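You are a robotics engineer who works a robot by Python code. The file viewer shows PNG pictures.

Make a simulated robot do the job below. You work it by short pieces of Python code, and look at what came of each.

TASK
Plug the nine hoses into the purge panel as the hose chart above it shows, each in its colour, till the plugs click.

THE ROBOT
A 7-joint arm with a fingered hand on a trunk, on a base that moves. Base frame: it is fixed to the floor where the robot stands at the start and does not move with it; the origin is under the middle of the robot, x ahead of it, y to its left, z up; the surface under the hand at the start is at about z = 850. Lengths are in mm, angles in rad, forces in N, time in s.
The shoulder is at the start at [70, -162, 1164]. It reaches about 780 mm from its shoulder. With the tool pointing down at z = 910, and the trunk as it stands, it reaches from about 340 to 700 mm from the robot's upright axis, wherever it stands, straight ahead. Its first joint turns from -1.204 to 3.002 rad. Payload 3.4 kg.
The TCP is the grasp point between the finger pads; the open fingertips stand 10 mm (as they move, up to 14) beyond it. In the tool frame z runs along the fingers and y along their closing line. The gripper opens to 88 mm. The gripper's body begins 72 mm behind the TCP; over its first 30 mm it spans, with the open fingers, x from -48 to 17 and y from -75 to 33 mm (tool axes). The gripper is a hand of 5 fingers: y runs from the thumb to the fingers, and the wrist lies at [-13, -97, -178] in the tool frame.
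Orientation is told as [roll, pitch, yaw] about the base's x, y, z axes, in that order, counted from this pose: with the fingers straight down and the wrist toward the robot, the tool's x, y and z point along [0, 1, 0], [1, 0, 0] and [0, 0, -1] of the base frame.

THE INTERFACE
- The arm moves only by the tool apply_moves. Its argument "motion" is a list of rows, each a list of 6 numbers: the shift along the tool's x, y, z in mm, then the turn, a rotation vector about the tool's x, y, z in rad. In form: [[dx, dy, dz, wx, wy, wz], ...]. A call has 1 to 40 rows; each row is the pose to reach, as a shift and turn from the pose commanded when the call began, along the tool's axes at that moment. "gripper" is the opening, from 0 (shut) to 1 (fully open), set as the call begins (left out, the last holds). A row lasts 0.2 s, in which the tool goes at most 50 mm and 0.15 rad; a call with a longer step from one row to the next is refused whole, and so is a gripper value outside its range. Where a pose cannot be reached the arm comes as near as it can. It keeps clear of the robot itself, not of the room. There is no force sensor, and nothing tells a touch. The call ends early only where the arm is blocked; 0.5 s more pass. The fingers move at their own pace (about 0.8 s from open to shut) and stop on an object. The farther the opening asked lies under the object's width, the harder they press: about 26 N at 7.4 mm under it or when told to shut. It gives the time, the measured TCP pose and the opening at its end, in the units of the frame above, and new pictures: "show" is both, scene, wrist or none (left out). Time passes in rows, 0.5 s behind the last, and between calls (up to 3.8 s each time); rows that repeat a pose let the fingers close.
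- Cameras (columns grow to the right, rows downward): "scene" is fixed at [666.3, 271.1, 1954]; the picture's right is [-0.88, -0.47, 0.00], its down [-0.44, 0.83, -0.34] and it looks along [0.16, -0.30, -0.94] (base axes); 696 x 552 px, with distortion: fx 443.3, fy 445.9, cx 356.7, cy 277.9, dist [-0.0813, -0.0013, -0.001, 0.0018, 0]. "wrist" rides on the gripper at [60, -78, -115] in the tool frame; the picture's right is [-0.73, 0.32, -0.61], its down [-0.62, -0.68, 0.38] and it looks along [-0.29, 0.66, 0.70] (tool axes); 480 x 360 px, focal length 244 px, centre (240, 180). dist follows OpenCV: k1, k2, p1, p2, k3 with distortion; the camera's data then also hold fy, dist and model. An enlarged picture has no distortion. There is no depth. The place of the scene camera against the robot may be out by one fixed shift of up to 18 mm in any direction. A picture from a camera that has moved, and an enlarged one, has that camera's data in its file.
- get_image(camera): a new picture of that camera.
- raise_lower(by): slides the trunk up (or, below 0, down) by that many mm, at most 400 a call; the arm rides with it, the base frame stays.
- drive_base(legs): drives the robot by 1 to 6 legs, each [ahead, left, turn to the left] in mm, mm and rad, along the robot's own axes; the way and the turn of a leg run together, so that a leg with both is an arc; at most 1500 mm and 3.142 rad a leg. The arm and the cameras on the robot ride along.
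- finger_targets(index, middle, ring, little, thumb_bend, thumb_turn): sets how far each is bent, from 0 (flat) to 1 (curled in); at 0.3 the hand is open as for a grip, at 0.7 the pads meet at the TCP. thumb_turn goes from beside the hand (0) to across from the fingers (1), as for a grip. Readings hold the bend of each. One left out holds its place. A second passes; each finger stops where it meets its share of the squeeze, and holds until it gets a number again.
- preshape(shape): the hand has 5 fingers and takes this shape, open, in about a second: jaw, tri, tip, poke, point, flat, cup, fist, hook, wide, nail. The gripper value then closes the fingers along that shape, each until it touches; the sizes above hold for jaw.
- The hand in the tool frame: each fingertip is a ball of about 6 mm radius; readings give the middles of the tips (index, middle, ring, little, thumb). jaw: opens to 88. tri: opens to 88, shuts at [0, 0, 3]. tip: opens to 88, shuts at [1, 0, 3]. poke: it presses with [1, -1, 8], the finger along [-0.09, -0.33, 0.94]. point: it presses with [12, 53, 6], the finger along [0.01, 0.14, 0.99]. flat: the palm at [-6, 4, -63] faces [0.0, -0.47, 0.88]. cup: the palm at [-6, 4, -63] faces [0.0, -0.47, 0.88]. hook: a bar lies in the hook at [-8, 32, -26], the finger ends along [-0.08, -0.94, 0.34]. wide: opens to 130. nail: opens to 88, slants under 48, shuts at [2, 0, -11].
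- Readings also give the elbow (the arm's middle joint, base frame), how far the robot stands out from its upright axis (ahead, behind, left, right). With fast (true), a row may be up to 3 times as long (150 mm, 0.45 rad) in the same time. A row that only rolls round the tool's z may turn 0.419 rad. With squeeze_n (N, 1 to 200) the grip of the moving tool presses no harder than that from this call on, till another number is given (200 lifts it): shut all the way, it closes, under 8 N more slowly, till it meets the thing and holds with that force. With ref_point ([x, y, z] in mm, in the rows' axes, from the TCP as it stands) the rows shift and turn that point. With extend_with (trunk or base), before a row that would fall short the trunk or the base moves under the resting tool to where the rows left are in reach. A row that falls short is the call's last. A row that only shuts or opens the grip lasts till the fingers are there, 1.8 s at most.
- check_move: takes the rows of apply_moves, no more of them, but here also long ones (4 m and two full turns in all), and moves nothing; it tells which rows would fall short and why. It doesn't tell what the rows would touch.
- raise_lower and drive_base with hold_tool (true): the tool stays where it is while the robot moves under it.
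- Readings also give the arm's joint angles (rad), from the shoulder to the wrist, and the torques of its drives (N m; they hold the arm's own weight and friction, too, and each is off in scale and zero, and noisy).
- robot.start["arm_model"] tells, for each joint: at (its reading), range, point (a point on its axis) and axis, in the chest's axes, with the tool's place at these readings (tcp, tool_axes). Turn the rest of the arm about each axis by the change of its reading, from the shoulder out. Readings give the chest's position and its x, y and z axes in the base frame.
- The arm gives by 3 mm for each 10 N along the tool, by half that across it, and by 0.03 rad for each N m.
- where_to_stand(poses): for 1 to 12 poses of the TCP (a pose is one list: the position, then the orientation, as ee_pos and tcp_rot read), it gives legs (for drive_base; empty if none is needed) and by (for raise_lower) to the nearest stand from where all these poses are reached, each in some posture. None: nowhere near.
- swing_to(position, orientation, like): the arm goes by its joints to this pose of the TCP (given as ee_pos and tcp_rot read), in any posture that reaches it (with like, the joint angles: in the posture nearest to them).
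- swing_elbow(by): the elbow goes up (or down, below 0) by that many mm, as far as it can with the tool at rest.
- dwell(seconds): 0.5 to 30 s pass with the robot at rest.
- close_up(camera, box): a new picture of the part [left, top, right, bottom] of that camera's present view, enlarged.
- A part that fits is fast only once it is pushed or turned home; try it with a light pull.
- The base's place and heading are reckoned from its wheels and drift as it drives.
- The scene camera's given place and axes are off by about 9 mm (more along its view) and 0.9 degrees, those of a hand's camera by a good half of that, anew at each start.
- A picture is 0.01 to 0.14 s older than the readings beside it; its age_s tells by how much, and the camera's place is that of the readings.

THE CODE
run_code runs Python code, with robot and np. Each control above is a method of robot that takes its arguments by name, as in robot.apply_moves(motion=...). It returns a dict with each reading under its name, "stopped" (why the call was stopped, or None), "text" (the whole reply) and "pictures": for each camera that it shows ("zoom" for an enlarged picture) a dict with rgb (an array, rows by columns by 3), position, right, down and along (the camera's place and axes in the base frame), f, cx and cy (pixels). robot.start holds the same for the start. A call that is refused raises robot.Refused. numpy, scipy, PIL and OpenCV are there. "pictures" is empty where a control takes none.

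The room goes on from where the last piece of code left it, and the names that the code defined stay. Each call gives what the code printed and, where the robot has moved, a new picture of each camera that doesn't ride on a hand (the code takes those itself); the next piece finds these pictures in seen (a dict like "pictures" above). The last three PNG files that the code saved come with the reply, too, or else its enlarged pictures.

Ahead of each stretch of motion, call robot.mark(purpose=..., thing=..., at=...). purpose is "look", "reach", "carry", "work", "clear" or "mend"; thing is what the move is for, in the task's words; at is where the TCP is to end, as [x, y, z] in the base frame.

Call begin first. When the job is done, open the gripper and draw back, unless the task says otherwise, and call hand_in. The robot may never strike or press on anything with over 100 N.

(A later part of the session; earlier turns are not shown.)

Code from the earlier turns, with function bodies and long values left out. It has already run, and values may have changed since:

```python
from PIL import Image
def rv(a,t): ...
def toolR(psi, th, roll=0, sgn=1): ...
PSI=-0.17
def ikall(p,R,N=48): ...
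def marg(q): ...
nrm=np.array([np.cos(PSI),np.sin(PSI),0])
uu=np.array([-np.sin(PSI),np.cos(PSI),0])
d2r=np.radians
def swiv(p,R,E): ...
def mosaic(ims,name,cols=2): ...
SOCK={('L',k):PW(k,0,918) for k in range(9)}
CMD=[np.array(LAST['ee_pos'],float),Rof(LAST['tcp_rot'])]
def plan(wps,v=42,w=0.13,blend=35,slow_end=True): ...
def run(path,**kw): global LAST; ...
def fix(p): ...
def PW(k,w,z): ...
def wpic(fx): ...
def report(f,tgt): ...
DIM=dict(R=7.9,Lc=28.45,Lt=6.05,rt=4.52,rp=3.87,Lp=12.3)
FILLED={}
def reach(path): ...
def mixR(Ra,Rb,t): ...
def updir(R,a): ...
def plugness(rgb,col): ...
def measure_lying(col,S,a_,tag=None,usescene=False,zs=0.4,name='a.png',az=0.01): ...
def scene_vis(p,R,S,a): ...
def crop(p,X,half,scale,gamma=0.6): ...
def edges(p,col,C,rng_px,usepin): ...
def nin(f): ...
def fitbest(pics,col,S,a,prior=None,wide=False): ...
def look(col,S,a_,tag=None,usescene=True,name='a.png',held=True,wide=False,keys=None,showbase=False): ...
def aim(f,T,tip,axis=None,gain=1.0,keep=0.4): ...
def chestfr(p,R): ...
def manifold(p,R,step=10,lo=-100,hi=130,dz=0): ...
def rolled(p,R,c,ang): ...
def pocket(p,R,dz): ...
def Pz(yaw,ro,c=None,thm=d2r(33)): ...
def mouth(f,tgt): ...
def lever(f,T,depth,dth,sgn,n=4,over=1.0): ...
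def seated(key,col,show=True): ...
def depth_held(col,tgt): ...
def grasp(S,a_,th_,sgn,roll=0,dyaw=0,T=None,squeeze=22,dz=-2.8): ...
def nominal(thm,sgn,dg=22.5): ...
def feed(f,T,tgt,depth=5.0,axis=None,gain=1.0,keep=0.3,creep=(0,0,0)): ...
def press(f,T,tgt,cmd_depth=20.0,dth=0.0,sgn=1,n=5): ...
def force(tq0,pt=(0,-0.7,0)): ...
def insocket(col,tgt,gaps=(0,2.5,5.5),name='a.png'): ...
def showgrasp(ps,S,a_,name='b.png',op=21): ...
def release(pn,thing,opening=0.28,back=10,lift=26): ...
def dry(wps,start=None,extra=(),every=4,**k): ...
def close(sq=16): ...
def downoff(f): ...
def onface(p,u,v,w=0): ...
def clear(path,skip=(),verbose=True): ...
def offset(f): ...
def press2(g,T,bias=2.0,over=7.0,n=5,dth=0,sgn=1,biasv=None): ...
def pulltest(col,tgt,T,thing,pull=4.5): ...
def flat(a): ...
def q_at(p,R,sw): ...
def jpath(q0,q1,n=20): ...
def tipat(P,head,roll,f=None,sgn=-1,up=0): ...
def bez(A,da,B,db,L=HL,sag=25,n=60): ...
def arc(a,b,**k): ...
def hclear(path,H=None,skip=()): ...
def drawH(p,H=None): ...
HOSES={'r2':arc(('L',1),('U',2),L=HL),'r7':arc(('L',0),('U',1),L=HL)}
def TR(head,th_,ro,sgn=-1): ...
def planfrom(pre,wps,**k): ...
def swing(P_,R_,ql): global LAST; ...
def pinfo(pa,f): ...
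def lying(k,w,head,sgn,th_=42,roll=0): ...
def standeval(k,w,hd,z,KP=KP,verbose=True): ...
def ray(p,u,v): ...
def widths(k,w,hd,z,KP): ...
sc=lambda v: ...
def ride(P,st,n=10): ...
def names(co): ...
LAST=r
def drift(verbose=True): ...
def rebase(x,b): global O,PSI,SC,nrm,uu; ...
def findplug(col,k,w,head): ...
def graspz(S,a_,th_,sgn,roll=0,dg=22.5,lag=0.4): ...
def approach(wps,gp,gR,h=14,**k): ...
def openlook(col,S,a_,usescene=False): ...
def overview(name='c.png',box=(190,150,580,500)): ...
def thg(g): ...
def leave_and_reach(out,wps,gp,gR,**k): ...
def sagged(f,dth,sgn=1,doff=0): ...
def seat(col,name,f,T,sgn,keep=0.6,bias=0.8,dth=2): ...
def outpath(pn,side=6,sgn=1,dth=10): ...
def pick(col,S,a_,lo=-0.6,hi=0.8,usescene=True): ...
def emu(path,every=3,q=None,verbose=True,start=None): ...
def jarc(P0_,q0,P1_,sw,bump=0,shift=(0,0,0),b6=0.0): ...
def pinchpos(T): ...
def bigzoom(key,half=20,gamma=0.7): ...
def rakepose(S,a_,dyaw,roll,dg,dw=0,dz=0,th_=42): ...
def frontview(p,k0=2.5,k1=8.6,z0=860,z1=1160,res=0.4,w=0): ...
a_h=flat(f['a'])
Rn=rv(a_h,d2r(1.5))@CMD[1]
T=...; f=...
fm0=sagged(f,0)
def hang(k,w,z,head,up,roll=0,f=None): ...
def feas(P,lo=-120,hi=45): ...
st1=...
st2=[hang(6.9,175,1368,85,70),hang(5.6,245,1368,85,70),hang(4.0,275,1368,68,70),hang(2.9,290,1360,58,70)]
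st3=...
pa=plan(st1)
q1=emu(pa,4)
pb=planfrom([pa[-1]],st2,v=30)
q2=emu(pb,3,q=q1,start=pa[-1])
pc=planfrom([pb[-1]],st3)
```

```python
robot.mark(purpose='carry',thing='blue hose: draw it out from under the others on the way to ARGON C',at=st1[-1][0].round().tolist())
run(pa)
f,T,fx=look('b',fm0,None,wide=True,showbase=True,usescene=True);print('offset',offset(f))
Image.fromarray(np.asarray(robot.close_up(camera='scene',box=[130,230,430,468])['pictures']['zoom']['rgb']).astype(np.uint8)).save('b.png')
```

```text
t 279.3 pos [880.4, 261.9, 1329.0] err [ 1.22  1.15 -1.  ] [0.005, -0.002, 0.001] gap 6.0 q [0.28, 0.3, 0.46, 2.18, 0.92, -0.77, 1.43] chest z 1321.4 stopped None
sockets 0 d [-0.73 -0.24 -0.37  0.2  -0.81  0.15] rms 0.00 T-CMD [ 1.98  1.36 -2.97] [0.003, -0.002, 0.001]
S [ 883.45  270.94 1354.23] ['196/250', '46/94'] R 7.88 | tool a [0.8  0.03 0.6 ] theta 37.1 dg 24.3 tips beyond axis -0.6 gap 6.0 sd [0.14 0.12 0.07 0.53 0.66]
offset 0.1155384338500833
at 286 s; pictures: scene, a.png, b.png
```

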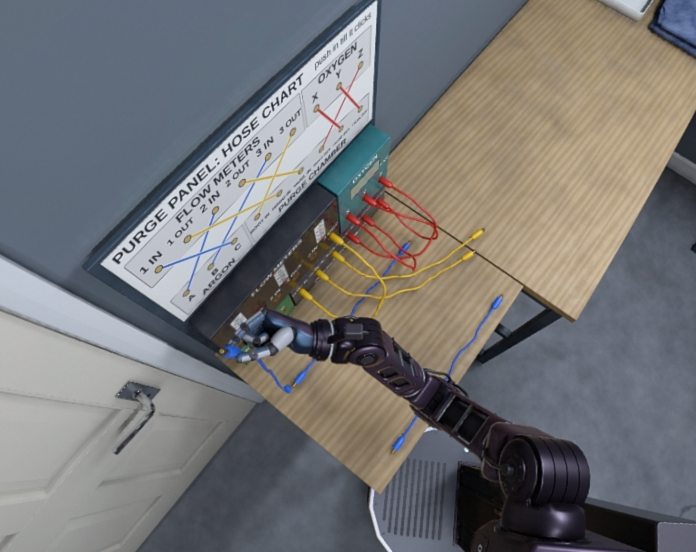

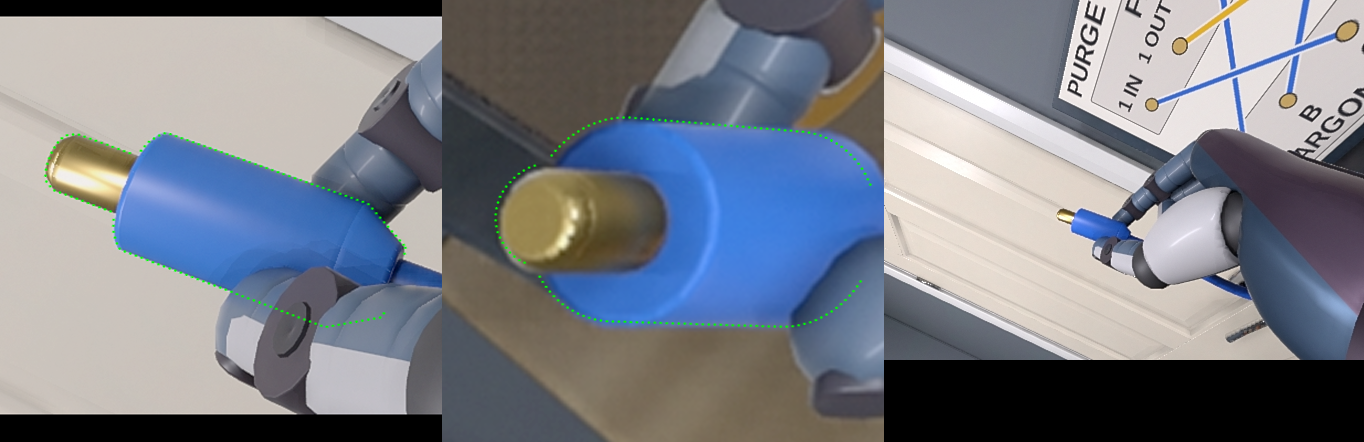

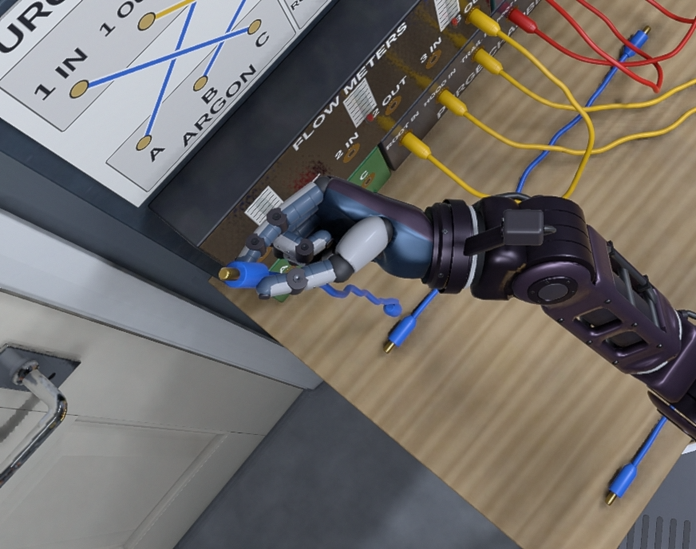

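```python
fm0=sagged(f,0);tgt=SOCK[('L',6)]
st2=[hang(6.9,175,1372,85,68),hang(5.7,255,1372,85,68),hang(4.2,285,1372,68,68),hang(3.2,292,1362,58,68)]
pb=plan(st2,v=28);reach(pb);q2=emu(pb,8)
fme=sagged(f,4)
for st3 in([hang(3.5,280,1290,58,66),hang(4.4,215,1170,58,55),hang(5.5,125,1030,52,30,10),hang(6.1,60,935,20,8,22),tipat(tgt-13*nrm,0,25,fme,1)],
           [hang(3.5,280,1290,50,66),hang(4.4,215,1170,40,55),hang(5.5,125,1030,28,30,10),hang(6.1,60,935,10,8,22),tipat(tgt-13*nrm,0,25,fme,1)],
           [hang(3.5,280,1290,50,66,-10),hang(4.4,215,1170,40,55,-20),hang(5.5,125,1030,30,35,-10),hang(6.1,60,935,10,14,10),tipat(tgt-13*nrm,0,25,fme,1)],
           [hang(3.5,280,1290,56,66,15),hang(4.4,215,1170,50,55,30),hang(5.5,125,1030,40,35,35),hang(6.1,60,935,15,14,30),tipat(tgt-13*nrm,0,25,fme,1)]):
    pc=planfrom([pb[-1]],st3);clear(pc);hclear(pc,skip=('r2','r7','r4','tube3','tube5','tube7'));q3=emu(pc,5,q=q2,start=pb[-1])
```

```text
every row is in reach
  row 8 [-0.16  0.47  1.2   2.34  1.74 -1.07  1.28] err 0.0 swivel -72
  row 16 [-0.35  0.35  1.8   2.21  1.86 -1.19  1.16] err 0.0 swivel -75
  least margin 0.17
20 rows {'panel': (44.6, 19, 'iTip'), 'table': (52.9, 19, 'iDIP'), 'plugs': (19.7, 19, 'iPIP', ('L', 5))}
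hoses {'F': (16.2, 19, 'iPIP')}
  row 5 [-0.22  0.1   1.56  2.15  1.72 -1.22  0.75] err 0.0 swivel -75
  row 10 [-0.1   0.05  1.16  1.98  1.13 -1.16  0.54] err 0.0 swivel -81
  row 15 [ 0.19 -0.14  0.97  1.9   0.16 -1.15  0.94] err 0.0 swivel -108
  row 20 [ 0.56 -0.15  0.99  1.51 -0.59 -1.16  1.42] err 0.0 swivel -128
  least margin 0.19
18 rows {'panel': (44.6, 17, 'iTip'), 'table': (52.9, 17, 'iDIP'), 'plugs': (19.7, 17, 'iPIP', ('L', 5))}
hoses {'F': (16.2, 17, 'iPIP')}
  row 5 [-0.17 -0.03  1.59  2.32  1.53 -1.11  0.83] err 0.0 swivel -78
  row 10 [ 0.07 -0.29  1.24  2.22  0.74 -1.01  0.64] err 0.0 swivel -103
  row 15 [ 0.46 -0.35  1.14  1.87 -0.28 -1.01  1.02] err 0.0 swivel -133
  row 18 [ 0.69 -0.22  1.19  1.51 -0.68 -1.06  1.27] err 0.0 swivel -140
  least margin 0.05
20 rows {'panel': (44.6, 19, 'iTip'), 'table': (52.9, 19, 'iDIP'), 'plugs': (19.7, 19, 'iPIP', ('L', 5))}
hoses {'F': (16.2, 19, 'iPIP')}
  row 5 [-0.09 -0.1   1.64  2.41  1.47 -1.01  0.77] err 0.0 swivel -83
  row 10 [-0.07 -0.39  1.09  2.19  0.88 -0.46  0.39] err 0.0 swivel -102
  row 15 [ 0.25 -0.39  0.96  1.87 -0.35 -0.64  1.19] err 0.0 swivel -127
  row 20 [ 0.65 -0.2   1.13  1.51 -0.65 -1.09  1.32] err 0.0 swivel -136
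  least margin 0.01
20 rows {'panel': (44.6, 19, 'iTip'), 'table': (52.9, 19, 'iDIP'), 'plugs': (19.7, 19, 'iPIP', ('L', 5))}
hoses {'F': (6.7, 14, 'palmL')}
  row 5 [-0.39  0.26  1.48  2.01  1.91 -1.29  0.87] err 0.0 swivel -64
  row 10 [-0.28  0.24  1.03  1.87  1.37 -1.14  0.87] err 0.0 swivel -64
  row 15 [-0.    0.03  0.77  1.86  0.33 -1.08  1.35] err 0.0 swivel -88
  row 20 [ 0.4  -0.01  0.71  1.51 -0.44 -1.28  1.66] err 0.0 swivel -108
  least margin 0.12
at 291 s; pictures: scene
```

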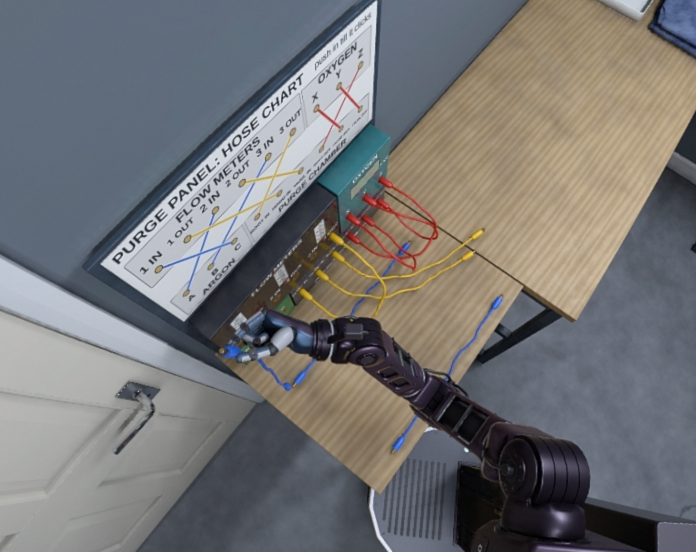

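```python
st3=[hang(3.7,288,1290,62,66),hang(5.0,255,1170,66,55),hang(6.3,190,1030,62,30,8),hang(6.6,105,940,32,10,20),tipat(tgt-14*nrm,0,25,fme,1)]
pc=planfrom([pb[-1]],st3,v=36);clear(pc);hclear(pc);q3=emu(pc,5,q=q2,start=pb[-1])
ok=reach(pb+pc[:12])
if ok and marg(q3)>0.1:
    robot.mark(purpose='carry',thing='blue hose plug to ARGON C, laying its hose in the open lane',at=st3[-1][0].round().tolist())
    n1=len(pc)//2
    run(planfrom(pb[:-1],st3[:2],v=32) if False else pb+planfrom([pb[-1]],st3[:2],v=36)[1:])
    _=overview()
    f,T,fx=look('b',fm0,None,wide=True,showbase=True,usescene=True);print('offset',offset(f))
```

```text
22 rows {'panel': (45.6, 21, 'iTip'), 'table': (52.9, 21, 'iDIP'), 'plugs': (20.4, 21, 'iPIP', ('L', 5))}
hoses {'r2': (159.6, 10, 'palmL'), 'r7': (213.4, 8, 'palmL'), 'r4': (190.7, 11, 'palmL'), 'F': (16.4, 21, 'iPIP'), 'tube3': (149.8, 21, 'iMCP'), 'tube5': (60.8, 21, 'cam'), 'tube7': (82.0, 21, 'cam')}
  row 5 [-0.28  0.1   1.59  2.19  1.85 -1.26  0.78] err 0.0 swivel -72
  row 10 [-0.22 -0.06  1.23  2.13  1.4  -1.25  0.46] err 0.0 swivel -75
  row 15 [ 0.01 -0.18  0.96  2.06  0.5  -1.19  0.71] err 0.0 swivel -99
  row 20 [ 0.46 -0.21  0.98  1.68 -0.41 -1.16  1.23] err 0.0 swivel -125
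  row 22 [ 0.57 -0.16  1.01  1.51 -0.6  -1.15  1.41] err 0.0 swivel -129
  least margin 0.14
every row is in reach
t 301.3 pos [692.6, 64.6, 1138.1] err [ 1.67 -1.08  0.65] [0.001, -0.004, 0.003] gap 5.8 q [-0.35, -0.0, 1.31, 2.15, 1.76, -1.14, 0.51] chest z 1321.3 stopped None
sockets 0 d [-0.18 -0.29 -0.26  0.29 -0.22  0.04] rms 0.00 T-CMD [ 1.94 -0.78 -0.18] [-0.001, -0.004, 0.002]
S [ 700.45   79.13 1160.66] ['193/255', '37/57'] R 7.96 | tool a [0.85 0.02 0.52] theta 31.3 dg 24.5 tips beyond axis -0.7 gap 5.8 sd [0.27 0.15 0.09 0.54 1.01]
offset -0.536269505366551
at 301 s; pictures: scene, c.png, a.png
```

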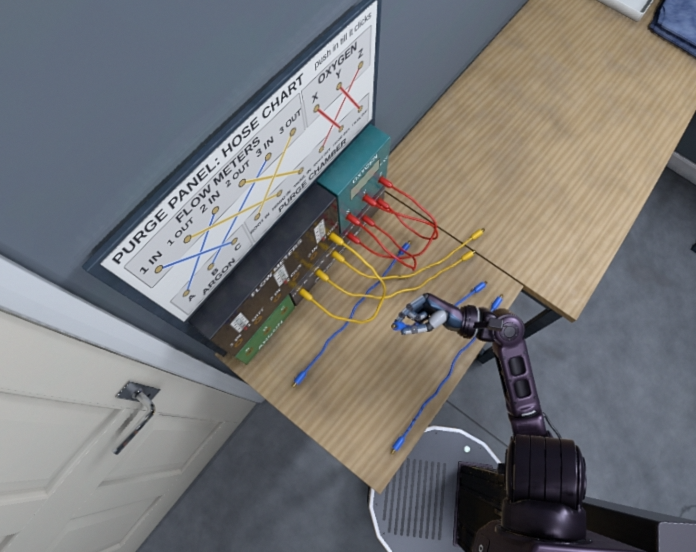

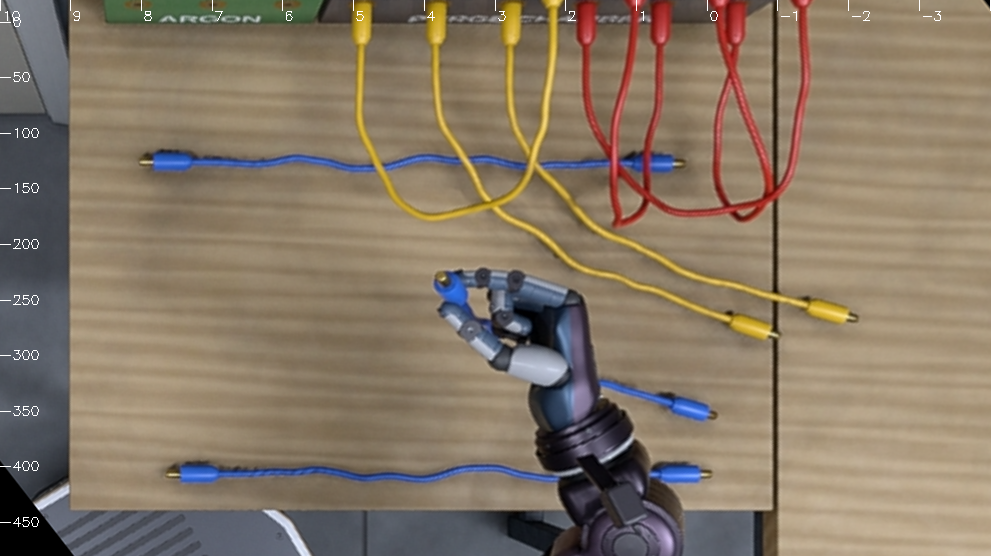

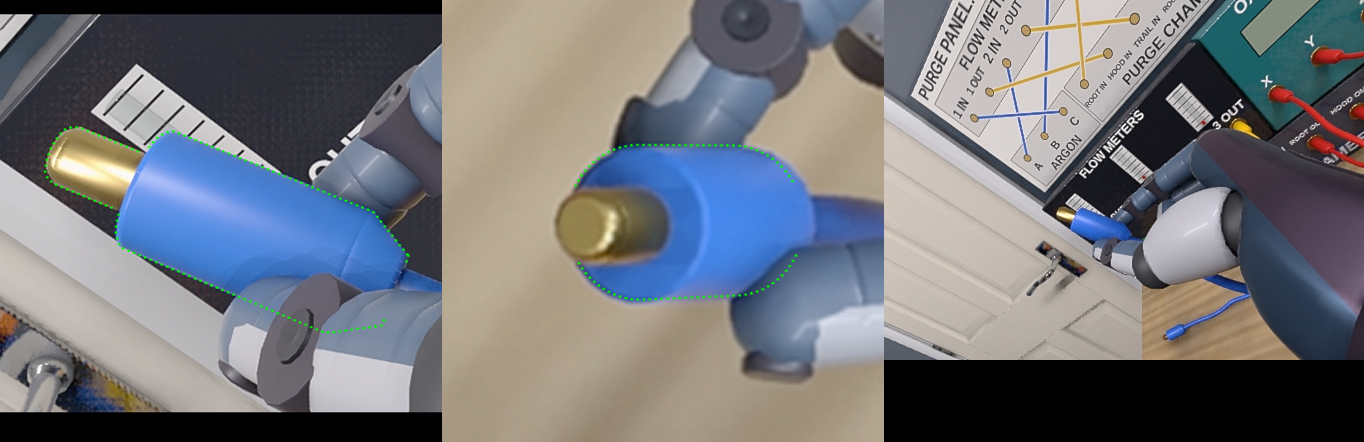

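```python
fm0=sagged(f,0);fme=sagged(f,-2)
st4=[hang(6.2,195,1035,64,58,8),hang(6.55,105,945,34,34,20),tipat(PW(6.1,42,915),6,25,fme,1,up=12),tipat(tgt-14*nrm,0,25,fme,1,up=2)]
path,ok=dry(st4,extra=[tipat(tgt+12*nrm,0,25,fme,1),tipat(tgt+22*nrm,0,25,fme,1)],every=3,v=38);hclear(path)
qe=emu(path,verbose=False)
if ok and marg(qe)>0.08 and clear(path,verbose=False)['table'][0]>8:
    run(path)
    TQ0=np.array(LAST['joint torques'])
    f,T,fx=look('b',fme,None,'L6a',wide=True,showbase=True);report(f,tgt);print('offset',offset(f))
    _=overview()
```

```text
17 rows {'panel': (45.3, 16, 'iTip'), 'table': (47.3, 10, 'little'), 'plugs': (20.3, 16, 'iPIP', ('L', 5))}
every row is in reach
  row 3 [-0.25 -0.05  1.16  1.97  1.66 -1.14  0.31] err 0.0 swivel -72
  row 6 [-0.15 -0.08  1.04  1.78  1.47 -1.04  0.2 ] err 0.0 swivel -82
  row 9 [-0.02 -0.17  0.97  1.8   0.86 -0.87  0.53] err 0.0 swivel -97
  row 12 [ 0.23 -0.26  1.04  1.79  0.21 -0.9   0.87] err 0.0 swivel -118
  row 15 [ 0.53 -0.27  1.15  1.64 -0.41 -0.97  1.18] err 0.0 swivel -135
  row 17 [ 0.66 -0.22  1.16  1.51 -0.65 -1.04  1.31] err 0.0 swivel -139
  least margin 0.11
hoses {'r2': (156.5, 2, 'palmL'), 'r7': (209.7, 4, 'wrist'), 'r4': (185.2, 3, 'palmL'), 'F': (14.3, 14, 'iPIP'), 'tube3': (152.0, 16, 'iMCP'), 'tube5': (64.8, 16, 'cam'), 'tube7': (85.2, 16, 'cam')}
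t 305.9 pos [912.8, 114.5, 906.5] err [ 0.48 -0.27 -2.23] [-0.003, -0.001, -0.0] gap 6.0 q [0.33, 0.03, 0.62, 1.52, -0.39, -1.27, 1.76] chest z 1321.4 stopped None
sockets 2 d [ 0.24  0.84 -0.68 -1.12  0.12 -0.54] rms 0.01 T-CMD [-0.31 -0.77 -3.13] [-0.003, -0.002, -0.0]
S [940.69 112.31 904.15] ['201/254', '26/87'] R 7.98 | tool a [ 0.84 -0.01  0.54] theta 33.0 dg 24.7 tips beyond axis -2.0 gap 6.0 sd [0.16 0.07 0.53 0.18 1.28]
tip from socket: left -0.18 up -3.93 depth -13.98 | axis left 1.3 up 3.1 deg
offset -1.770361515034272
at 306 s; pictures: scene, a.png, c.png
```

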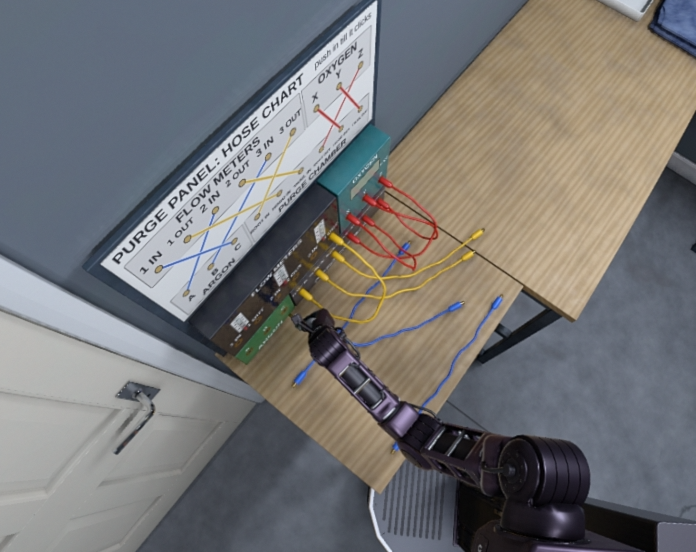

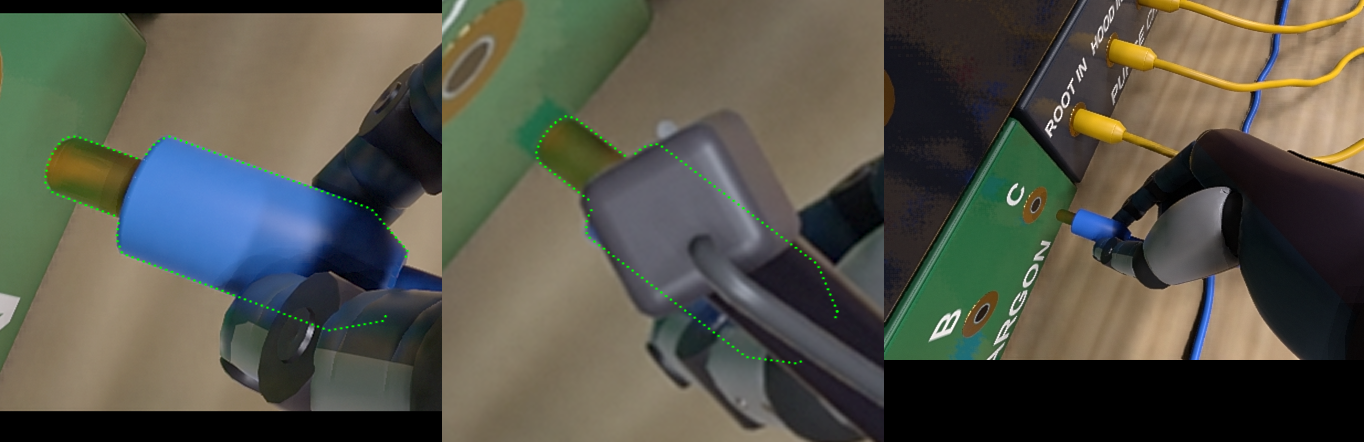

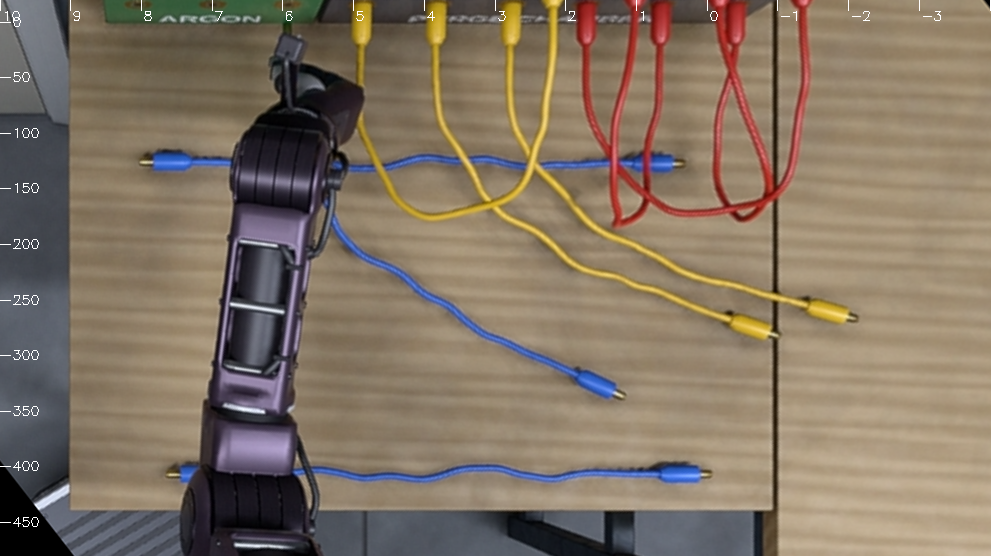

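```python
def nearer(col,f,T,stand=4.0,keep=0.6,tag=None):
    pp,RR=aim(f,T,tgt-stand*nrm,nrm,1.0,keep)
    path=[(pp-3*nrm,mixR(CMD[1],RR,0.7)),(pp,RR)]
    if not reach(path):return f,T
    run(path)
    f,T,fx=look(col,f,None,tag,showbase=False);report(f,tgt);print('offset',offset(f));return f,T
robot.mark(purpose='work',thing='blue hose plug into ARGON C',at=(CMD[0]+26*nrm).round().tolist())
f,T=nearer('b',f,T,4.5)
```

```text
every row is in reach
t 306.6 pos [922.1, 111.9, 911.7] err [ 0.35 -1.99 -1.92] [-0.001, -0.004, -0.0] gap 6.0 q [0.4, 0.06, 0.62, 1.47, -0.42, -1.34, 1.77] chest z 1321.4 stopped None
sockets 3 d [ 0.89  0.4   0.2  -0.27  0.53 -1.19] rms 0.02 T-CMD [-0.93 -0.91 -3.06] [-0.003, -0.001, 0.001]
S [949.19 110.8  908.44] ['201/255', '9/85'] R 7.90 | tool a [ 0.84 -0.01  0.55] theta 33.2 dg 24.5 tips beyond axis -1.2 gap 6.0 sd [0.13 0.06 0.45 0.18 1.36]
tip from socket: left -0.48 up -0.37 depth -5.32 | axis left 0.0 up -0.3 deg
offset -0.9012801901297983
at 307 s; pictures: scene, a.png
```

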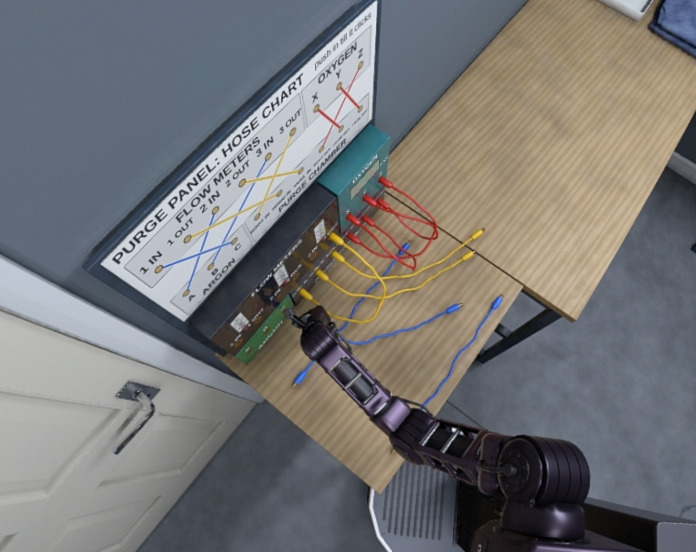

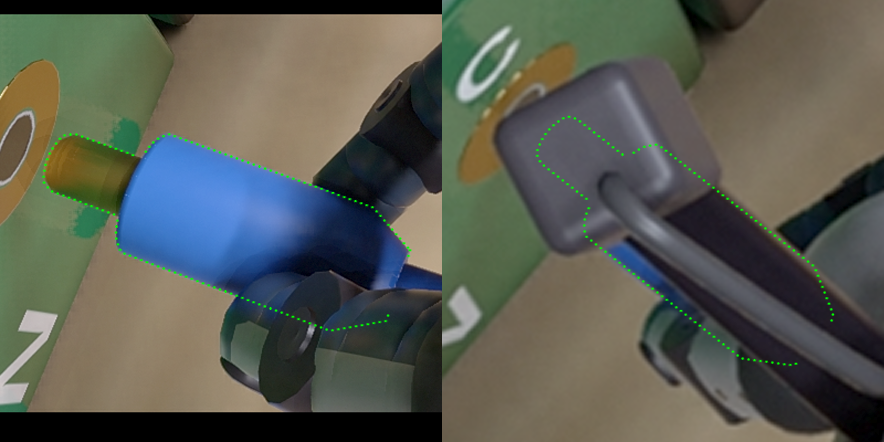

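```python
def enter(col,name,f,T,sgn,bias=1.2,dth=2,depth=5.5):
    d=tgt-f['tip'];lat=d-nrm*(d@nrm);p0=CMD[0]+lat;go_=d@nrm
    path=[(p0+(go_-1.5)*nrm,CMD[1]),(p0+(go_+2)*nrm,CMD[1]),(p0+(go_+depth)*nrm,CMD[1])]
    w=clear(path+[(path[-1][0]+9*nrm,path[-1][1])])
    if not reach(path+[(path[-1][0]+18*nrm,path[-1][1])]) or w['panel'][0]<2: return None,T
    robot.mark(purpose='work',thing=name,at=(path[-1][0]+7*nrm).round().tolist())
    run(path)
    g,T=insocket(col,tgt,gaps=(3,6,9,12),name='b.png');print('theta %.1f offset %.2f'%(thg(g),offset(g)));pinchpos(T)
    if 5<g['gap']<9.9 and abs(np.degrees(g['a']@uu))<3.5 and abs(np.degrees(g['a'][2]))<5.5:
        g2=dict(g);g2['a']=g['a'].copy()
        if sgn>0:g2['a'][2]*=0.4
        path=press2(g2,T,bias=bias,over=9.0,n=6,dth=d2r(dth),sgn=sgn);clear(path)
        run(path)
        g,T=insocket(col,tgt,gaps=(0,2.5,5.5));print('theta %.1f offset %.2f'%(thg(g),offset(g)));clear([T]);pinchpos(T)
    return g,T
g,T=enter('b','blue hose plug into ARGON C',f,T,1,bias=1.3,dth=3)
```

```text
4 rows {'panel': (15.5, 3, 'tTip'), 'table': (57.3, 0, 'iDIP'), 'plugs': (14.4, 3, 'iPIP', ('L', 5))}
every row is in reach
t 307.7 pos [931.0, 111.7, 912.9] err [-1.49 -0.82 -1.09] [-0.001, -0.004, -0.0] gap 5.5 q [0.43, 0.07, 0.62, 1.41, -0.42, -1.32, 1.77] chest z 1321.0 stopped None
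gap 7.53 lean left 1.6 up -2.6 ['144/271', '14/85'] dg 25.9 lag [2.58 0.96 3.36] F [ 4.95 -0.31 -0.3 ] [1.  9.3 3.7] [  3.1 -12.5   2.9]
theta 35.9 offset 1.24
pinch from socket axis: toward thumb -0.79 toward hand 0.77 depth -34.55
6 rows {'panel': (10.0, 5, 'tTip'), 'table': (56.6, 2, 'iDIP'), 'plugs': (15.3, 0, 'iPIP', ('L', 5))}
t 309.7 pos [941.4, 111.8, 911.3] err [-5.69 -0.49 -2.43] [0.002, 0.008, 0.002] gap 4.9 q [0.45, 0.08, 0.62, 1.36, -0.44, -1.26, 1.82] chest z 1321.0 stopped None
gap -0.42 lean left -1.9 up -3.9 ['135/266', '11/84'] dg 23.2 lag [5.79 1.7  2.83] F [17.63  0.55 -1.52] [1.  9.3 3.7] [  1.6 -12.2   3. ]
theta 38.1 offset 0.65
1 rows {'panel': (15.7, 0, 'tTip'), 'table': (53.9, 0, 'iDIP'), 'plugs': (12.8, 0, 'iPIP', ('L', 5))}
pinch from socket axis: toward thumb 0.69 toward hand 0.48 depth -23.25
at 310 s; pictures: scene, b.png, a.png
```

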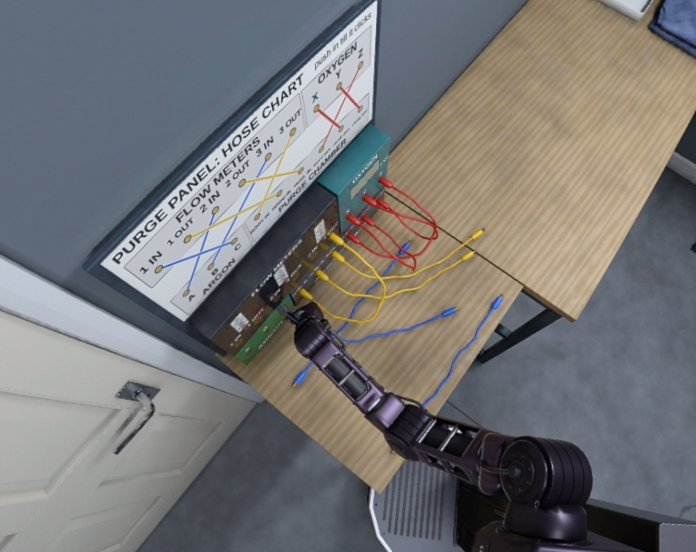

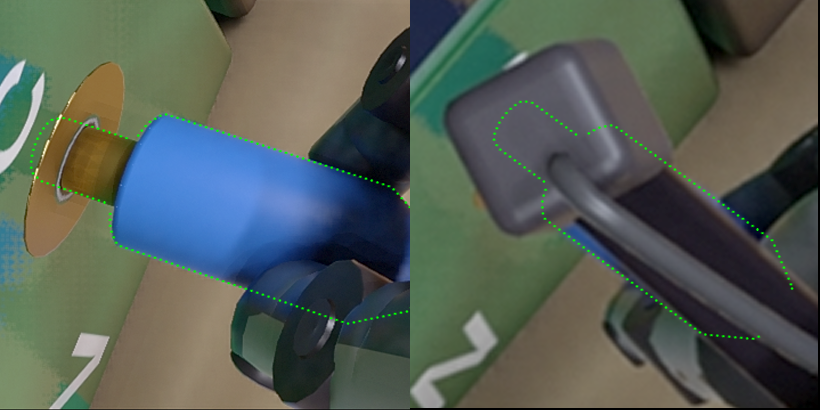

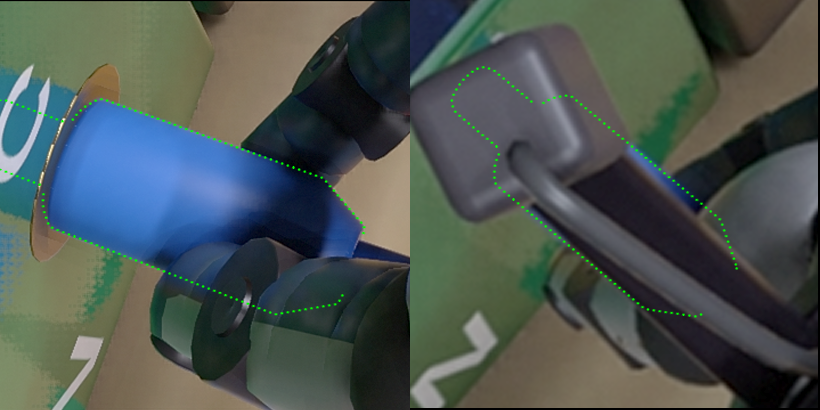

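```python
pn,g=pulltest('b',tgt,T,'blue hose plug in ARGON C')
if g['gap']<0.3: FILLED[('L',6)]='b'
from scipy.interpolate import CubicSpline
def hosepts(L):
    P=np.array([PW(*x) for x in L]);s=np.r_[0,np.cumsum(np.linalg.norm(np.diff(P,axis=0),axis=1))];return CubicSpline(s,P)(np.arange(0,s[-1],5))
HOSES['b1']=hosepts([(6.04,35,908),(6.0,90,898),(5.75,150,872),(5.1,205,855),(3.6,265,853),(2.1,312,854)])
HOSES['F']=hosepts([(5.03,35,908),(5.08,100,903),(4.9,160,905),(4.3,188,925),(3.5,178,965),(3.1,120,1003),(3.02,35,1014)])
S,a_,ps=findplug('b',7.83,124,90);showgrasp(ps,S,a_)
gp,gR=graspz(S,a_,42,1,dg=23,lag=1.3)
out=outpath(pn,side=10)
p2=leave_and_reach(out,[(PW(7.3,100,940),mixR(out[-1][1],gR,0.55)),(gp+[0,0,35],gR)],gp,gR)
clear(out+p2,skip=[('L',6)]);hclear(p2);ok=reach(out+p2);emu(out+p2,4)
Image.fromarray(drawH(fix(robot.close_up(camera='scene',box=[250,220,500,418])['pictures']['zoom']))).save('c.png')
```

```text
t 310.4 pos [937.9, 111.7, 908.4] err [ 3.21 -1.01 -2.5 ] [-0.003, -0.003, 0.007] gap 5.0 q [0.42, 0.06, 0.62, 1.4, -0.44, -1.25, 1.81] chest z 1321.6 stopped None
gap -0.50 lean left -1.9 up -1.0 ['136/270', '8/85'] dg 24.4 lag [-3.63 -0.03  2.42] F [-6.29 -0.52 -0.76] [1.1 8.2 4.3] [  5.3 -11.4   3. ]
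b S [863.07 243.09 856.7 ] kw [  7.85 125.05] head 89.4 [ 0.18  0.98 -0.  ] ['75/90']
21 rows {'panel': (17.8, 0, 'tTip'), 'table': (5.5, 20, 'little'), 'plugs': (12.7, 0, 'iPIP', ('L', 5))}
hoses {'r2': (186.0, 16, 'wrist'), 'r7': (248.3, 16, 'wrist'), 'r4': (203.4, 16, 'wrist'), 'F': (38.7, 0, 'iDIP'), 'tube3': (145.0, 0, 'iMCP'), 'tube5': (81.1, 0, 'cam'), 'tube7': (88.4, 0, 'cam'), 'b1': (2.2, 14, 'palmL')}
every row is in reach
  row 4 [ 0.35 -0.02  0.64  1.58 -0.49 -1.18  1.9 ] err 0.0 swivel -105
  row 8 [ 0.14  0.02  0.5   1.75 -0.2  -1.08  1.6 ] err 0.0 swivel -93
  row 12 [-0.05  0.19  0.34  1.82  0.15 -0.94  1.3 ] err 0.0 swivel -75
  row 16 [-0.14  0.54  0.11  1.65  0.66 -0.62  0.92] err 0.0 swivel -45
  row 20 [-0.07  0.69 -0.16  1.42  1.06 -0.37  0.55] err 0.0 swivel -27
  row 21 [-0.07  0.69 -0.17  1.41  1.07 -0.36  0.54] err 0.0 swivel -27
  least margin 0.15
at 310 s; pictures: scene, a.png, b.png, c.png
```

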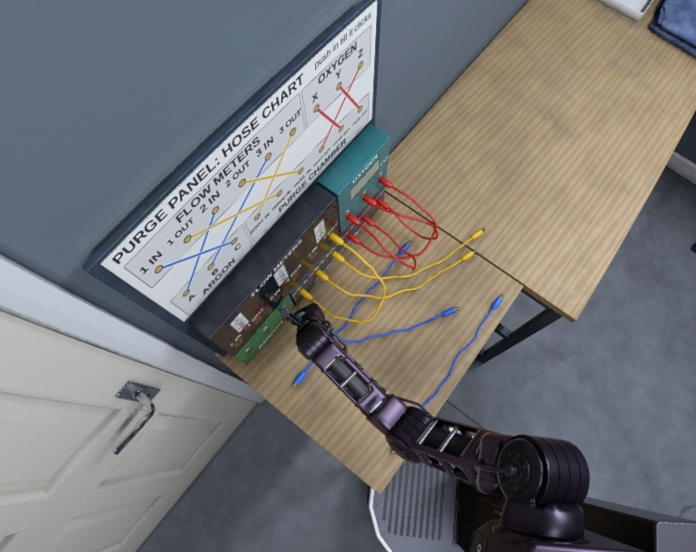

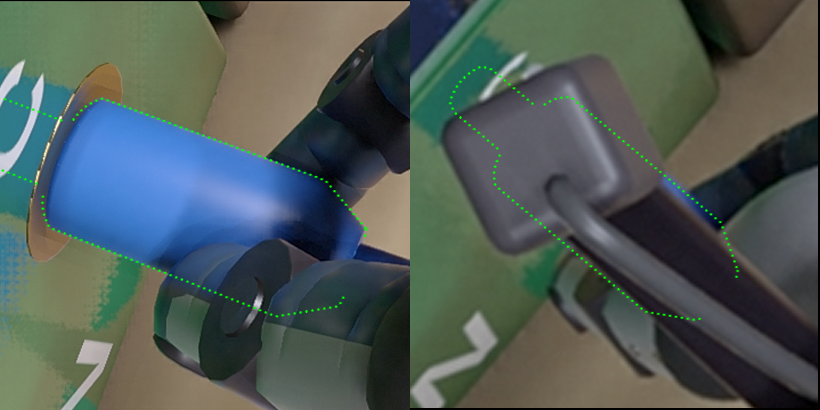

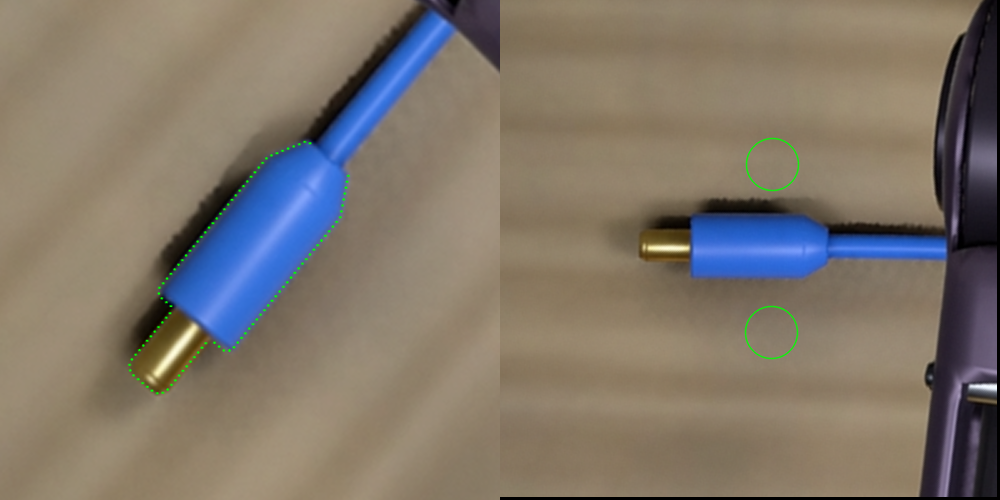

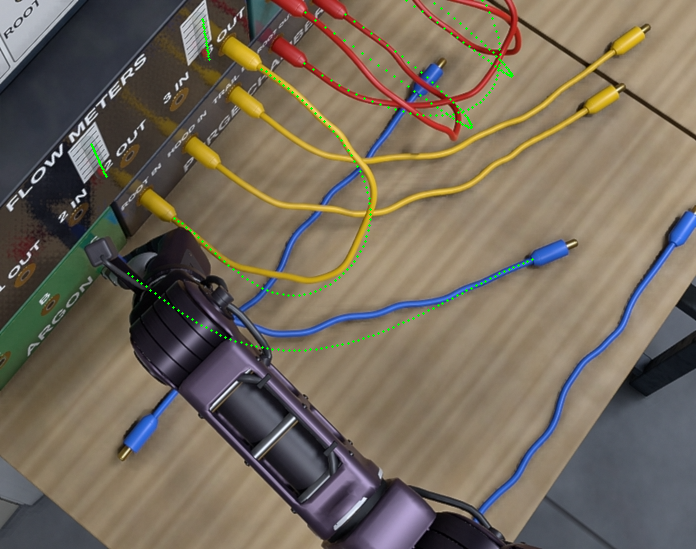

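```python
gp,gR=graspz(S,a_,42,1,dg=23,lag=0.6)
p2=leave_and_reach(out,[(PW(7.4,100,942),mixR(out[-1][1],gR,0.55)),(gp+[0,0,35]+4*uu,gR)],gp,gR)
if reach(out+p2):
    robot.mark(purpose='clear',thing='blue hose plug in ARGON C',at=out[-1][0].round().tolist())
    run(out,gripper=0.27)
    robot.mark(purpose='reach',thing='left plug of the second blue hose',at=gp.round().tolist())
    run(p2)
    f,T,ok=pick('b',S,a_,lo=-0.6,hi=0.8)
    mosaic([seated(('L',6),'b')],'b.png',1)
```

```text
every row is in reach
t 311.9 pos [928.1, 111.3, 935.0] err [ 1.08 -1.1  -1.37] [-0.002, -0.0, 0.001] gap 26.6 q [0.35, -0.02, 0.63, 1.57, -0.49, -1.18, 1.9] chest z 1319.9 stopped None
t 315.7 pos [860.4, 217.7, 858.9] err [ 1.64 -0.08  0.22] [0.0, 0.002, -0.002] gap 25.5 q [0.03, 0.87, -0.48, 1.4, 0.85, -0.2, 1.0] chest z 1321.2 stopped None
sockets 2 d [-0.45 -0.25  0.3   0.09 -0.54  0.03] rms 0.01 T-CMD [ 1.46 -0.93 -0.09] [0.001, 0.002, -0.002]
S [862.77 243.03 856.86] ['244/250', '74/91'] R 7.95 | tool a [ 0.75 -0.01  0.66] theta 41.3 dg 24.0 tips beyond axis 0.2 gap 25.5 sd [0.14 0.08 0.24 0.43 0.77]
open offset -0.38 side -2.0
t 316.7 pos [859.7, 217.0, 859.3] err [ 0.94 -0.78  0.62] [-0.001, 0.001, -0.005] gap 17.2 q [0.02, 0.86, -0.47, 1.4, 0.85, -0.2, 1.0] chest z 1321.1 stopped None
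[1.4, 11.3, 2.5] [0.7, -11.6, 1.6]
sockets 2 d [-1.54  0.05 -0.74 -0.39 -1.63 -0.74] rms 0.01 T-CMD [ 1.62 -1.28 -1.03] [0.001, 0.001, -0.001]
S [865.03 242.35 856.61] ['198/249', '71/90'] R 7.88 | tool a [ 0.75 -0.02  0.66] theta 41.6 dg 24.1 tips beyond axis -0.4 gap 17.2 sd [0.15 0.09 0.24 0.45 0.79]
offset 0.4017514929058198
('L', 6) b shoulder gap -0.40 yaw -1.9 ['63/85']
at 317 s; pictures: scene, a.png, b.png
```

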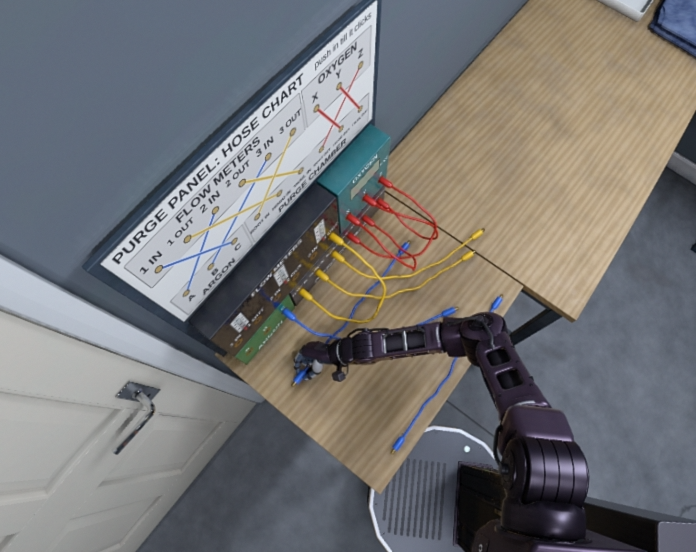

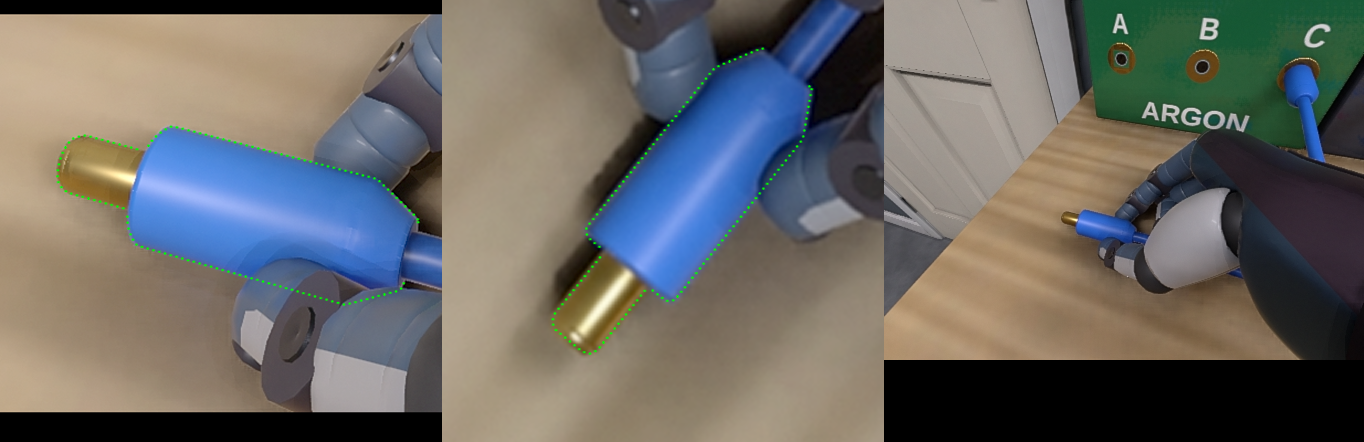

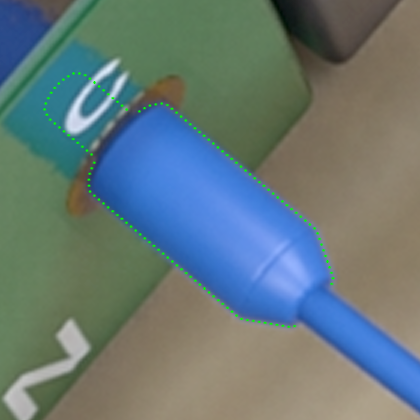

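```python
fm0=sagged(f,0);tgt=SOCK[('L',7)];fme=sagged(f,7)
st1=[(CMD[0]+[0,0,10]+5*uu,CMD[1]),hang(9.2,120,885,90,10),hang(10.3,115,960,88,32),hang(10.5,112,1100,84,55),hang(9.9,110,1250,80,68),hang(8.5,115,1374,78,72)]
st2=[hang(6.9,185,1374,85,70),hang(5.7,262,1374,85,70),hang(4.7,298,1372,76,70),hang(4.1,312,1360,70,70)]
st3=[hang(4.7,308,1290,72,70),hang(6.0,275,1170,72,64)]
st4=[hang(7.2,205,1035,68,52,8),hang(7.55,110,945,34,28,22),tipat(PW(7.1,42,915),6,28,fme,1,up=10),tipat(tgt-14*nrm,0,28,fme,1,up=2)]
pa=plan(st1);clear(pa);hclear(pa);reach(pa);q1=emu(pa,4)
pb=planfrom([pa[-1]],st2+st3,v=30);clear(pb);q2=emu(pb,3,q=q1,start=pa[-1])
pc=planfrom([pb[-1]],st4,v=38);clear(pc);hclear(pc);q3=emu(pc+[tipat(tgt+20*nrm,0,28,fme,1)],3,q=q2,start=pb[-1])
reach(plan(st1+st2+st3+st4,v=60,w=0.2))
```

```text
17 rows {'panel': (80.3, 3, 'iPIP'), 'table': (14.7, 0, 'little'), 'plugs': (47.2, 0, 'palmL', ('L', 6))}
hoses {'r2': (197.1, 0, 'wrist'), 'r7': (259.5, 0, 'wrist'), 'r4': (215.6, 0, 'wrist'), 'F': (55.2, 0, 'wring'), 'tube3': (208.1, 0, 'wrist'), 'tube5': (165.3, 0, 'wring'), 'tube7': (105.0, 10, 'iMCP'), 'b1': (16.3, 0, 'palmL')}
every row is in reach
  row 4 [ 0.19  0.74 -0.61  1.38  1.   -0.02  1.04] err 0.0 swivel -20
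  row 8 [ 0.19  0.64 -0.48  1.56  1.13  0.15  1.11] err 0.0 swivel -35
  row 12 [ 0.13  0.27  0.1   1.92  1.   -0.31  1.12] err 0.0 swivel -73
  row 16 [ 0.27  0.27  0.41  2.19  0.87 -0.72  1.46] err 0.0 swivel -82
  row 17 [ 0.29  0.29  0.43  2.2   0.87 -0.76  1.49] err 0.0 swivel -82
  least margin 0.31
22 rows {'panel': (131.9, 0, 'iPIP'), 'table': (177.6, 21, 'wrist'), 'plugs': (247.3, 21, 'palmL', ('U', 3))}
  row 3 [ 0.18  0.39  0.55  2.27  1.06 -0.77  1.49] err 0.0 swivel -77
  row 6 [-0.06  0.47  0.87  2.33  1.5  -0.83  1.36] err 0.0 swivel -70
  row 9 [-0.22  0.4   1.23  2.37  1.82 -0.97  1.27] err 0.0 swivel -70
  row 12 [-0.33  0.31  1.57  2.35  1.99 -1.08  1.21] err 0.0 swivel -71
  row 15 [-0.3   0.13  1.61  2.31  2.03 -1.17  1.02] err 0.0 swivel -71
  row 18 [-0.24 -0.07  1.44  2.28  1.95 -1.23  0.75] err 0.0 swivel -73
  row 21 [-0.2  -0.21  1.3   2.19  1.84 -1.26  0.49] err 0.0 swivel -78
  row 22 [-0.19 -0.23  1.28  2.18  1.82 -1.26  0.45] err 0.0 swivel -79
  least margin 0.14
18 rows {'panel': (42.6, 17, 'tTip'), 'table': (48.0, 11, 'little'), 'plugs': (20.5, 17, 'iPIP', ('L', 6))}
hoses {'r2': (203.9, 5, 'wrist'), 'r7': (250.9, 4, 'wrist'), 'r4': (225.3, 5, 'wrist'), 'F': (66.0, 8, 'palmL'), 'tube3': (201.7, 17, 'iMCP'), 'tube5': (107.6, 17, 'cam'), 'tube7': (49.4, 17, 'cam'), 'b1': (18.0, 17, 'iPIP')}
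  row 3 [-0.16 -0.24  1.2   2.07  1.71 -1.26  0.33] err 0.0 swivel -84
  row 6 [-0.07 -0.24  1.08  1.85  1.49 -1.18  0.15] err 0.0 swivel -95
  row 9 [-0.01 -0.32  0.97  1.86  1.03 -0.9   0.38] err 0.0 swivel -108
  row 12 [ 0.14 -0.36  0.9   1.83  0.32 -0.78  0.88] err 0.0 swivel -121
  row 15 [ 0.39 -0.37  0.95  1.72 -0.33 -0.93  1.31] err 0.0 swivel -132
  row 18 [ 0.64 -0.3   1.02  1.48 -0.73 -1.06  1.56] err 0.0 swivel -138
  row 19 [ 0.72 -0.19  1.02  1.28 -0.79 -1.06  1.63] err 0.0 swivel -137
  least margin 0.03
every row is in reach
at 317 s; pictures: scene
```

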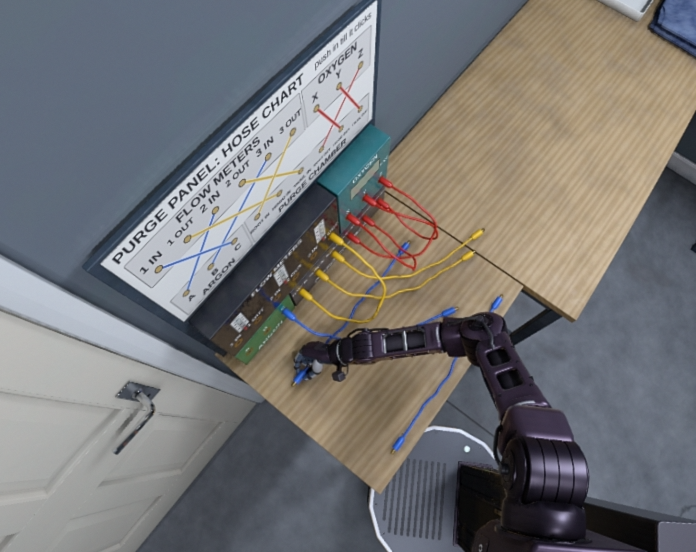

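```python
best_=None
for ro_ in(12,22,-12):
    st1=[(CMD[0]+[0,0,10]+5*uu,CMD[1]),hang(9.2,120,888,92,10,ro_*0.8),hang(10.3,115,960,92,32,ro_),hang(10.5,112,1100,88,55,ro_),hang(9.9,110,1250,82,68,ro_*0.4),hang(8.5,115,1374,78,72)]
    pa=plan(st1);qs=np.array([emu(pa[:i+1],verbose=False) for i in range(0,len(pa),2)]);w=clear(pa,verbose=False)
    print(ro_,qs[:,5].round(2).tolist(),qs[-1],w['panel'],w['table'])
    if qs[:,5].max()<-0.17 and best_ is None and w['table'][0]>8:best_=(st1,pa)
if best_ and reach(best_[1]):
    st1,pa=best_
    robot.mark(purpose='carry',thing='blue hose: draw it out from under the others on the way to ARGON B',at=st1[-1][0].round().tolist())
    run(pa)
    Image.fromarray(np.asarray(robot.close_up(camera='scene',box=[180,180,520,450])['pictures']['zoom']['rgb']).astype(np.uint8)).save('b.png')
    mosaic([robot.close_up(camera='wrist',box=[150,180,270,270])['pictures']['zoom']],'a.png',1)
    pb=plan(st2+st3,v=30);reach(pb);emu(pb,6)
```

```text
12 [-0.23, -0.16, -0.35, -0.39, -0.32, -0.07, 0.22, 0.4, 0.49] [ 0.11  1.19 -0.11  2.2   2.55  0.49  0.39] (np.float64(65.5), 5, 'iMCP') (np.float64(15.0), 0, 'little')
22 [-0.23, -0.3, -0.47, -0.58, -0.55, -0.36, -0.02, 0.29, 0.48] [ 0.15  1.19 -0.21  2.18  2.47  0.48  0.48] (np.float64(57.7), 5, 'iMCP') (np.float64(14.8), 0, 'little')
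-12 [-0.21, -0.0, 0.18, 0.23, 0.17, -0.1, -0.4, -0.64, -0.77] [ 0.3   0.28  0.44  2.2   0.87 -0.77  1.48] (np.float64(83.1), 3, 'iPIP') (np.float64(15.1), 0, 'little')
at 317 s; pictures: none, as the robot has not moved
```

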